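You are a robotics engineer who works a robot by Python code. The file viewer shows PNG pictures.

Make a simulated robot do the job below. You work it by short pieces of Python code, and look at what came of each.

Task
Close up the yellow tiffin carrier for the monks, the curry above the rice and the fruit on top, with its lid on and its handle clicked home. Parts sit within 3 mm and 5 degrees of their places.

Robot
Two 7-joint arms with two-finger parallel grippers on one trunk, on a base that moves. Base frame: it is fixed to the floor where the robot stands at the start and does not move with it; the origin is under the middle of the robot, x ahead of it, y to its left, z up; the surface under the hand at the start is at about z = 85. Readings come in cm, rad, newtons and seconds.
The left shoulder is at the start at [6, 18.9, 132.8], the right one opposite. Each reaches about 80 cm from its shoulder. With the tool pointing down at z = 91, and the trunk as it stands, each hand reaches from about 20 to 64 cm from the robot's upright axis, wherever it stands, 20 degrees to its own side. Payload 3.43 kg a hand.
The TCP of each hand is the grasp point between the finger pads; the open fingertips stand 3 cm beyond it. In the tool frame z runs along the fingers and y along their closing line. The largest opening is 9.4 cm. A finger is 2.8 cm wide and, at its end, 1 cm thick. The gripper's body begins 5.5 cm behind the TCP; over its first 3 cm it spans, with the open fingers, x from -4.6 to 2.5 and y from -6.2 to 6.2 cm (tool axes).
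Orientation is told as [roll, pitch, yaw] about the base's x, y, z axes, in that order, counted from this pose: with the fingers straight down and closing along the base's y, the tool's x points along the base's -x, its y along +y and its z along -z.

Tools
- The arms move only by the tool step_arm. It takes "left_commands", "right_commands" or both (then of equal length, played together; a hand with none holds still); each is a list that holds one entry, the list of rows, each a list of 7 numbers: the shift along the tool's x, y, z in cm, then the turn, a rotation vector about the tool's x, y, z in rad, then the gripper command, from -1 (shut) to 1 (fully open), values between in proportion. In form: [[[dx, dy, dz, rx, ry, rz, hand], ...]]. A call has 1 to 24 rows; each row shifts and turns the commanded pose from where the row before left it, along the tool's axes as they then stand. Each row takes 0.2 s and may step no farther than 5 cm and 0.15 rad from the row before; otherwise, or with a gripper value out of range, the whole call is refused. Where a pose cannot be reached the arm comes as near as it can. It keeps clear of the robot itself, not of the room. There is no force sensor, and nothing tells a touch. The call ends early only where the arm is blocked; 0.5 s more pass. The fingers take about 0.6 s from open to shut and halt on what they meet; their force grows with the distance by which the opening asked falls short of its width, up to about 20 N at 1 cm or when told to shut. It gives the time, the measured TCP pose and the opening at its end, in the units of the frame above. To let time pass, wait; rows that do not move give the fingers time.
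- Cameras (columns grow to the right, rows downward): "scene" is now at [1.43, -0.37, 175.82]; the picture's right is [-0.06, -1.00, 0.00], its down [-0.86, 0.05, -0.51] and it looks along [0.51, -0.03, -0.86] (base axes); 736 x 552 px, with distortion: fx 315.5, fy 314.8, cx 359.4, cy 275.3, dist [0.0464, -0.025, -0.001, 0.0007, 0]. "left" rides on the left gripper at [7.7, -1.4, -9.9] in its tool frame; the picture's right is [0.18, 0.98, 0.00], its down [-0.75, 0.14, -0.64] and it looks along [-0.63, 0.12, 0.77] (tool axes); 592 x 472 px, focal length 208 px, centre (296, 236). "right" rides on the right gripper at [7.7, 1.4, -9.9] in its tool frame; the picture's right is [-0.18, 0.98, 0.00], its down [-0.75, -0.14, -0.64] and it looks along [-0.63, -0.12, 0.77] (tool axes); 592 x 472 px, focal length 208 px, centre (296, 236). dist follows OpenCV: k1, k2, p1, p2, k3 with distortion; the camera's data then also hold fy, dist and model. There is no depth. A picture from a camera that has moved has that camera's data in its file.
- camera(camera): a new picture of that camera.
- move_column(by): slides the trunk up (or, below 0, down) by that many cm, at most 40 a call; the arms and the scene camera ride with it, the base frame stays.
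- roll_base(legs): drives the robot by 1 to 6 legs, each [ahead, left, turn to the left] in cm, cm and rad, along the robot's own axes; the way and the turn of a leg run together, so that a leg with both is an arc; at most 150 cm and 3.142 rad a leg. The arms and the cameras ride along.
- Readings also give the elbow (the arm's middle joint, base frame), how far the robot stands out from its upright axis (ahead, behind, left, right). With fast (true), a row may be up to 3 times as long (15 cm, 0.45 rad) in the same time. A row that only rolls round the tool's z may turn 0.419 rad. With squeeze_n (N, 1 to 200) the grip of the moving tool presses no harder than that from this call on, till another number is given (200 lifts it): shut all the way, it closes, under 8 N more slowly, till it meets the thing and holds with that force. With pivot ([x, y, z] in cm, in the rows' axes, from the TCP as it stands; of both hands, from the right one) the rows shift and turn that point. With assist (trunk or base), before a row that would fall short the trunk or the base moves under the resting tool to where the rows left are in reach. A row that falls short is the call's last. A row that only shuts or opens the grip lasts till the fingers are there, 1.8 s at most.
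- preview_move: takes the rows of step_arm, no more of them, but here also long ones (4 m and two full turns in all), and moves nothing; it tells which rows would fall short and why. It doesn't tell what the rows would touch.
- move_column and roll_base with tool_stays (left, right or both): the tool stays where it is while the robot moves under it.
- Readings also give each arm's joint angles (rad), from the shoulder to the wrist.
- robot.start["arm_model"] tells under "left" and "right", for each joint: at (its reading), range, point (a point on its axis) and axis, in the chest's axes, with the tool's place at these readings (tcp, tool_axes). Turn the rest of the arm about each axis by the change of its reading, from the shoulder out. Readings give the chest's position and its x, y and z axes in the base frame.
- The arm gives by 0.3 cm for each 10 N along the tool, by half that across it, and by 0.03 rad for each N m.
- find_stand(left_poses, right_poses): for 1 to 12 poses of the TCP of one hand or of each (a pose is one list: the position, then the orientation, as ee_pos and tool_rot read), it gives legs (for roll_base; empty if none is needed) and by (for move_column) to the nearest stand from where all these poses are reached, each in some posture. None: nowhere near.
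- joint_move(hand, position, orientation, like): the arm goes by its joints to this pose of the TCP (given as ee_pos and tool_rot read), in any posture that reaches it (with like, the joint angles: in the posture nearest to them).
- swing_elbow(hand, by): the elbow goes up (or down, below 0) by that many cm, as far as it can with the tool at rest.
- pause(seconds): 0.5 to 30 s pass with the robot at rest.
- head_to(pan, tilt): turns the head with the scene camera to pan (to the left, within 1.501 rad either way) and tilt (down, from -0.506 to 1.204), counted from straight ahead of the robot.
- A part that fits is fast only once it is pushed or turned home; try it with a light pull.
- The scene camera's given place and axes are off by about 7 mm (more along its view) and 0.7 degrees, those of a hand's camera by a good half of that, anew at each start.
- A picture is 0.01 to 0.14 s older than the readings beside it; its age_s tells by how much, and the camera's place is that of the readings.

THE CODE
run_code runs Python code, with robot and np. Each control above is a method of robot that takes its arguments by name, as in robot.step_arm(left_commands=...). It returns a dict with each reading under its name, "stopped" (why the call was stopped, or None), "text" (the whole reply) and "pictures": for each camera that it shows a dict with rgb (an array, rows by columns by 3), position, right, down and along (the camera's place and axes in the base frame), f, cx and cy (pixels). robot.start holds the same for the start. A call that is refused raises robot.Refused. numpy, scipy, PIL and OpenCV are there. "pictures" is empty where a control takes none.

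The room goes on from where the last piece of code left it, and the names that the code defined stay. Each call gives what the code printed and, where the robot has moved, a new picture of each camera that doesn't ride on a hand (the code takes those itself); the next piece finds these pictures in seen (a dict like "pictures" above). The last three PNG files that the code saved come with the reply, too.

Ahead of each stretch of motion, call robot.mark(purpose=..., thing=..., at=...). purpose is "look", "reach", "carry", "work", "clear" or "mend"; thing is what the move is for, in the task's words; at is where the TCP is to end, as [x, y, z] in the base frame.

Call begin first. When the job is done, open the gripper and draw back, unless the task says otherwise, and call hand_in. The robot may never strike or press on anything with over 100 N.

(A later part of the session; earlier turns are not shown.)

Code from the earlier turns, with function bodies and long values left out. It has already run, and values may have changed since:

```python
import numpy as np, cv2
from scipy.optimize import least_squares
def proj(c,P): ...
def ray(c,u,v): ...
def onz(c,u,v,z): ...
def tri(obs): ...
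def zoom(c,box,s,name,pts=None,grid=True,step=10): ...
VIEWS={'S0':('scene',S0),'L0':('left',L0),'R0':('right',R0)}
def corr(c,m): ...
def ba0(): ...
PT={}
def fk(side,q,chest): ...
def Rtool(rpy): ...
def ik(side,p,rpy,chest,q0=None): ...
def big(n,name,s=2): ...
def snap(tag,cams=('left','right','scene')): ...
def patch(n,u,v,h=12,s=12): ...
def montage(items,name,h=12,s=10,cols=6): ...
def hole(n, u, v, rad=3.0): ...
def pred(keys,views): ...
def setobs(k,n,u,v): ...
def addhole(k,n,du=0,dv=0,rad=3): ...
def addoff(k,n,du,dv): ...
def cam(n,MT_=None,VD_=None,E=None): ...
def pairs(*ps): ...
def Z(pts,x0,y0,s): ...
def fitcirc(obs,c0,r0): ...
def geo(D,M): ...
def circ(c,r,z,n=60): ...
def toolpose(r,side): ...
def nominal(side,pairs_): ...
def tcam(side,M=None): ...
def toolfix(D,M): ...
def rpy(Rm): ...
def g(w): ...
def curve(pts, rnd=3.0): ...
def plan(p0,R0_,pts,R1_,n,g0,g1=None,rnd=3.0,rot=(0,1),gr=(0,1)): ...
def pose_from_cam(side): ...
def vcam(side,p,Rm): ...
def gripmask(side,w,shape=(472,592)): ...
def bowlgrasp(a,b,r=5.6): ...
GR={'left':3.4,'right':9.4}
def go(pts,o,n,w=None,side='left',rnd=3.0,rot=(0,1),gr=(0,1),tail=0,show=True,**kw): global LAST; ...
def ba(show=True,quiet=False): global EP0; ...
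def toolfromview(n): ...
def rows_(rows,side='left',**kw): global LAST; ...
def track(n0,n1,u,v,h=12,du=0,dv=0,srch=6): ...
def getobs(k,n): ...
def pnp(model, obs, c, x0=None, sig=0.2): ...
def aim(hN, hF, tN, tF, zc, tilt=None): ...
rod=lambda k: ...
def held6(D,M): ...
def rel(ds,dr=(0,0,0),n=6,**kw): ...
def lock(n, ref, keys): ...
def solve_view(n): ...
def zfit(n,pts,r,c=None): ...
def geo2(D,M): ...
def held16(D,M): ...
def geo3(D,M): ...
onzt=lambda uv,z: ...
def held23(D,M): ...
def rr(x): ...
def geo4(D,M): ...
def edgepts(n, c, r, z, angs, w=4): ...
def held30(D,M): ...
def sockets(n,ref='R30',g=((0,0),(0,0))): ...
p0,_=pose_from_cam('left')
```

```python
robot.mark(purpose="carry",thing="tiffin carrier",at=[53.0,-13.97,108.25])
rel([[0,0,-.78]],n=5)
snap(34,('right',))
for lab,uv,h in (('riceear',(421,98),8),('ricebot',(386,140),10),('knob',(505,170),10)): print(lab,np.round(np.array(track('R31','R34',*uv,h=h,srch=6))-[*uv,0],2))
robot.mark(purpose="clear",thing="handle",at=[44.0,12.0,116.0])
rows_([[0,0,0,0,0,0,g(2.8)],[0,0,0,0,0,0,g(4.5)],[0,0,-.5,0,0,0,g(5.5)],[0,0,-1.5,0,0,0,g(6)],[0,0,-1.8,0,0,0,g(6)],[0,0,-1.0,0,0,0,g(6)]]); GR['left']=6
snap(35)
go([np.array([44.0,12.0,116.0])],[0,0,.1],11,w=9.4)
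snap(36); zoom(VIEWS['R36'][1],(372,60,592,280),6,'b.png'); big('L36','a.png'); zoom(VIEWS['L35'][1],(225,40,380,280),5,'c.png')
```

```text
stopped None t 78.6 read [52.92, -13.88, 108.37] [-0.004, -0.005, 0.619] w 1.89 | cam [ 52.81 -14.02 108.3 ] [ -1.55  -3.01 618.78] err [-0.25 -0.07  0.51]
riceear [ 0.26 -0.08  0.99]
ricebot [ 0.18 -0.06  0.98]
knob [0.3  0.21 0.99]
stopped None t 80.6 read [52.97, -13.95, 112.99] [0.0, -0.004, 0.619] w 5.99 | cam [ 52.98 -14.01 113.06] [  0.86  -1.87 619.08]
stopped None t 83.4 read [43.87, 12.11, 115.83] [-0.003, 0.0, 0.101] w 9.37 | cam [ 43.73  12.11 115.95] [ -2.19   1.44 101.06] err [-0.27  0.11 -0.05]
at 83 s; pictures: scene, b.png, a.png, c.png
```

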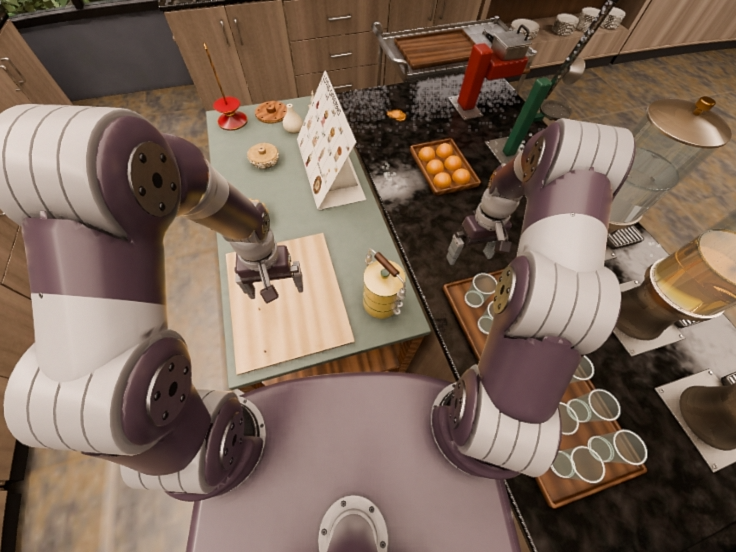

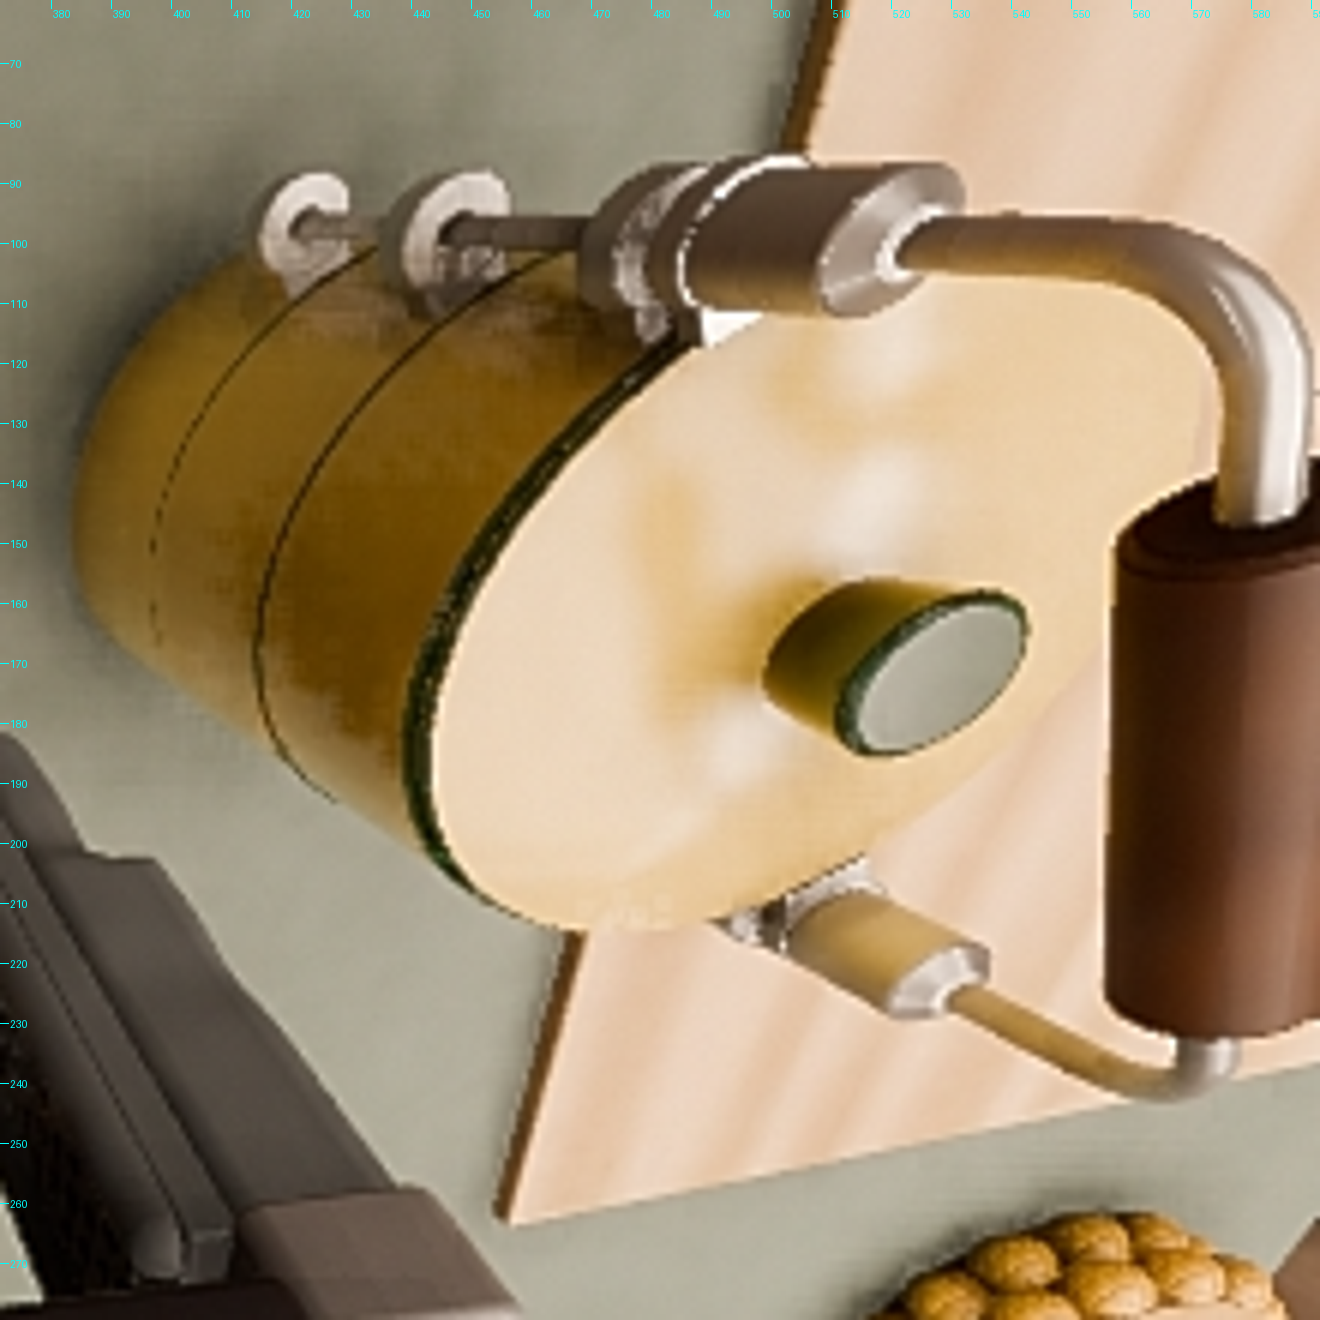

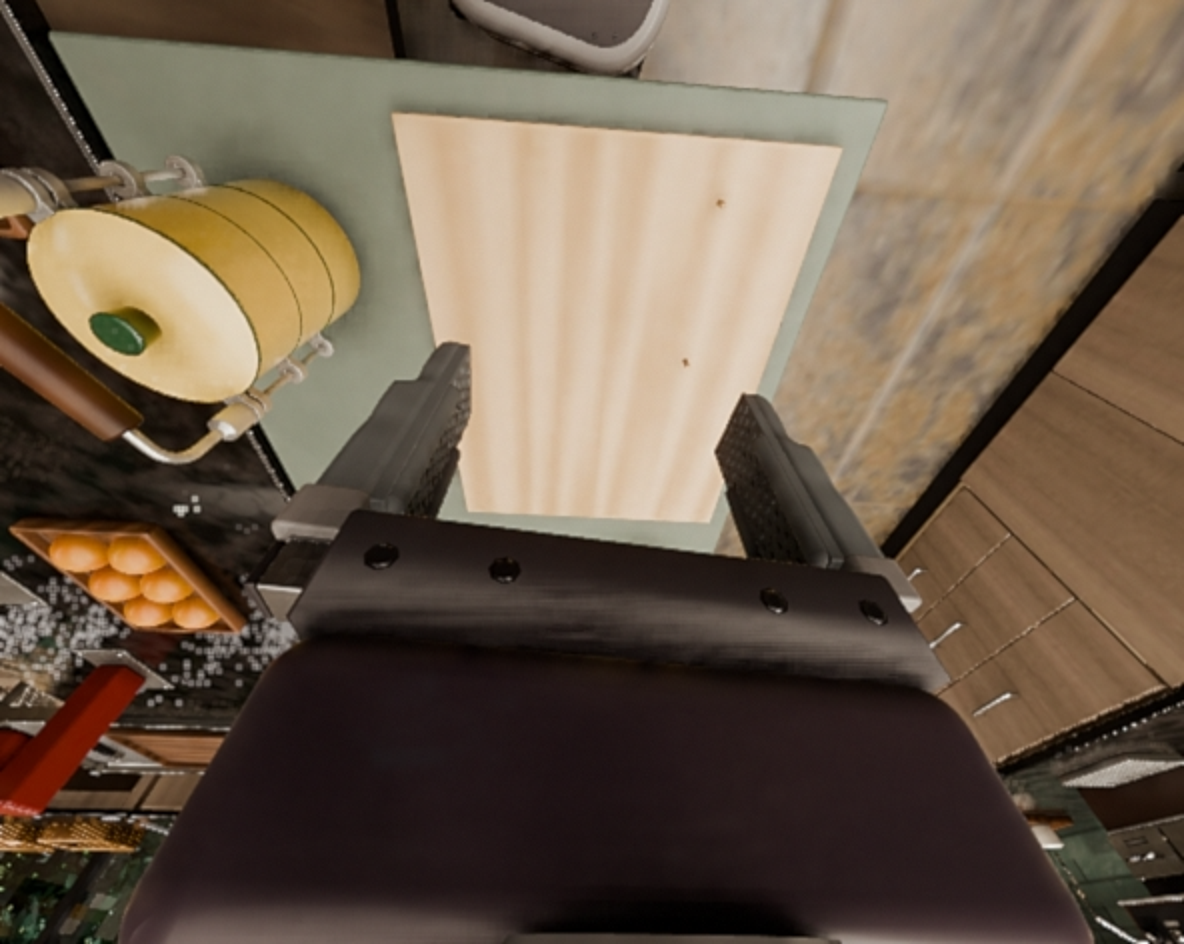

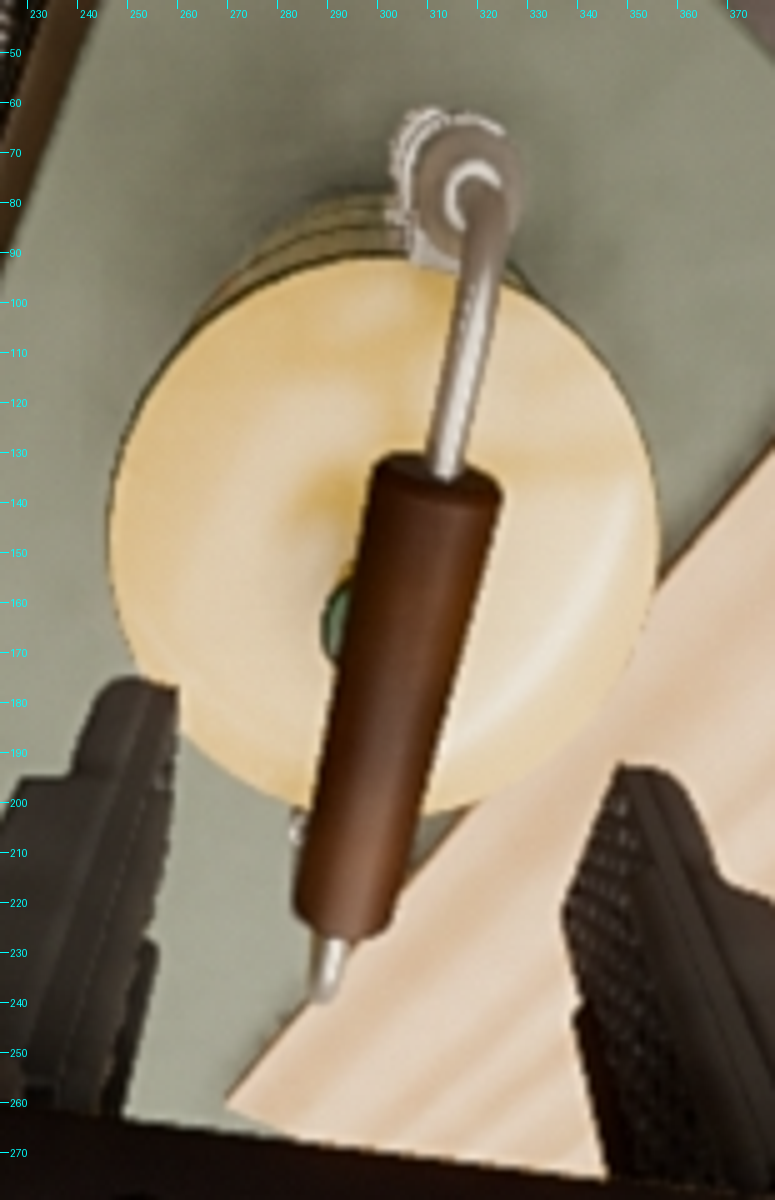

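```python
print('dots',onz(cam('L36'),360,101.5,86),onz(cam('L36'),342.5,181,86),'sockets stood at',PT['hanN'],PT['hanF'])
for k,uv in (('brdFR',(456.6,263.3)),('brdNR',getobs('brdNR','R27'))): setobs(k,'R36',*uv)
solve_view('R36')
c=cam('R36')
def zon(P,uv): return least_squares(lambda z:proj(c,[P[0],P[1],z[0]])[0]-uv,[100.]).x[0].round(2)
print('socket shoulders z',zon(PT['r4N1'],(372+892/6-.5,60+241/6-.5)),zon(PT['r4F1'],(372+938/6-.5,60+982/6-.5)),'lid ear top',PT['l4N'][2].round(2),PT['l4F'][2].round(2))
print('tier centres',[((PT[a]+PT[b])/2).round(2) for a,b in(('r2N1','r2F1'),('c2N','c2F'),('r3N1','r3F1'),('f3N','f3F'),('r4N1','r4F1'),('l4N','l4F'))])
zoom(VIEWS['L36'][1],(0,65,195,245),6,'a.png',grid=False); zoom(VIEWS['L36'][1],(325,85,385,200),7,'b.png',grid=False)
```

```text
dots [38.43 20.86 86.  ] [52.01 23.96 86.  ] sockets stood at [38.43 20.85 87.92] [51.9  23.94 87.92]
view R36 [0.01 0.08 0.06] [-1.97 -0.52  0.93] 0.14
socket shoulders z 103.2 103.14 lid ear top 100.91 100.97
tier centres [array([ 53.02, -13.94, 102.48]), array([ 53.06, -13.99,  94.96]), array([ 53.03, -13.92, 102.46]), array([ 53.07, -13.99,  99.96]), array([ 53.06, -13.95, 102.46]), array([ 53.04, -13.89, 100.94])]
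at 83 s; pictures: a.png, b.png
```

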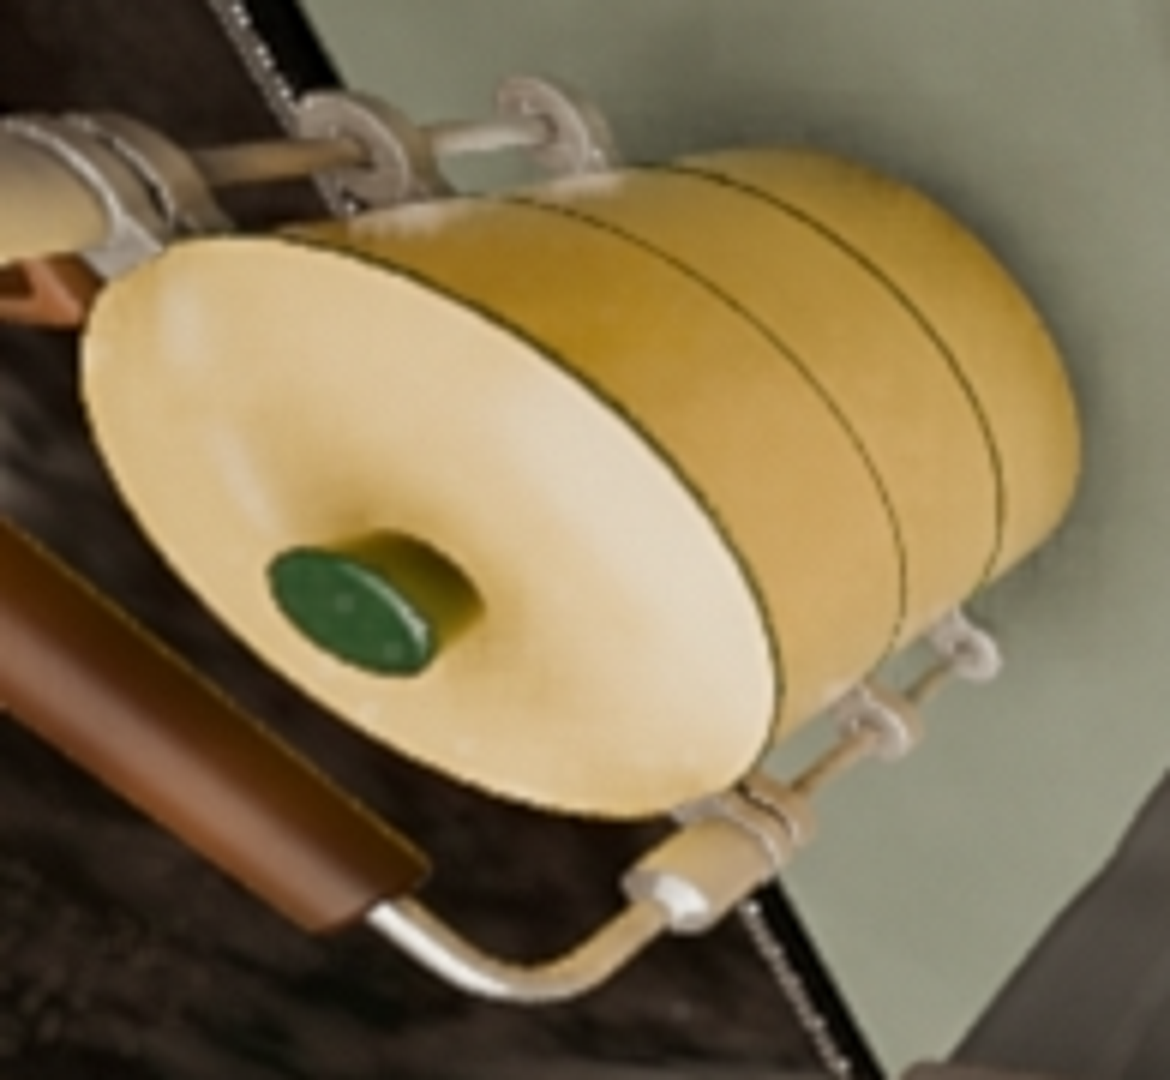

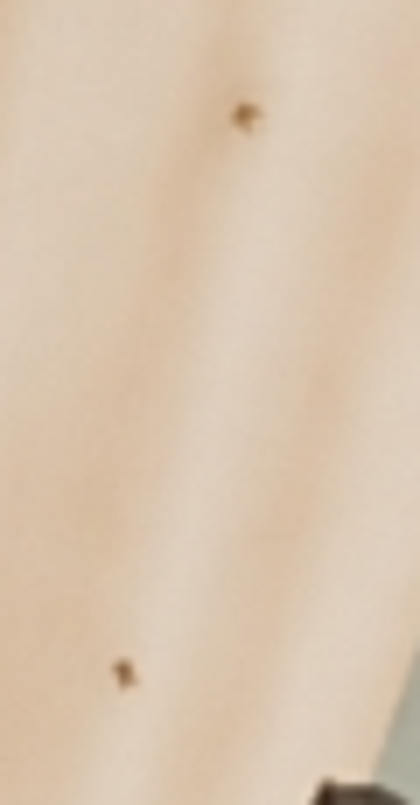

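Request:
hand_in()

```text
Handed in.
```

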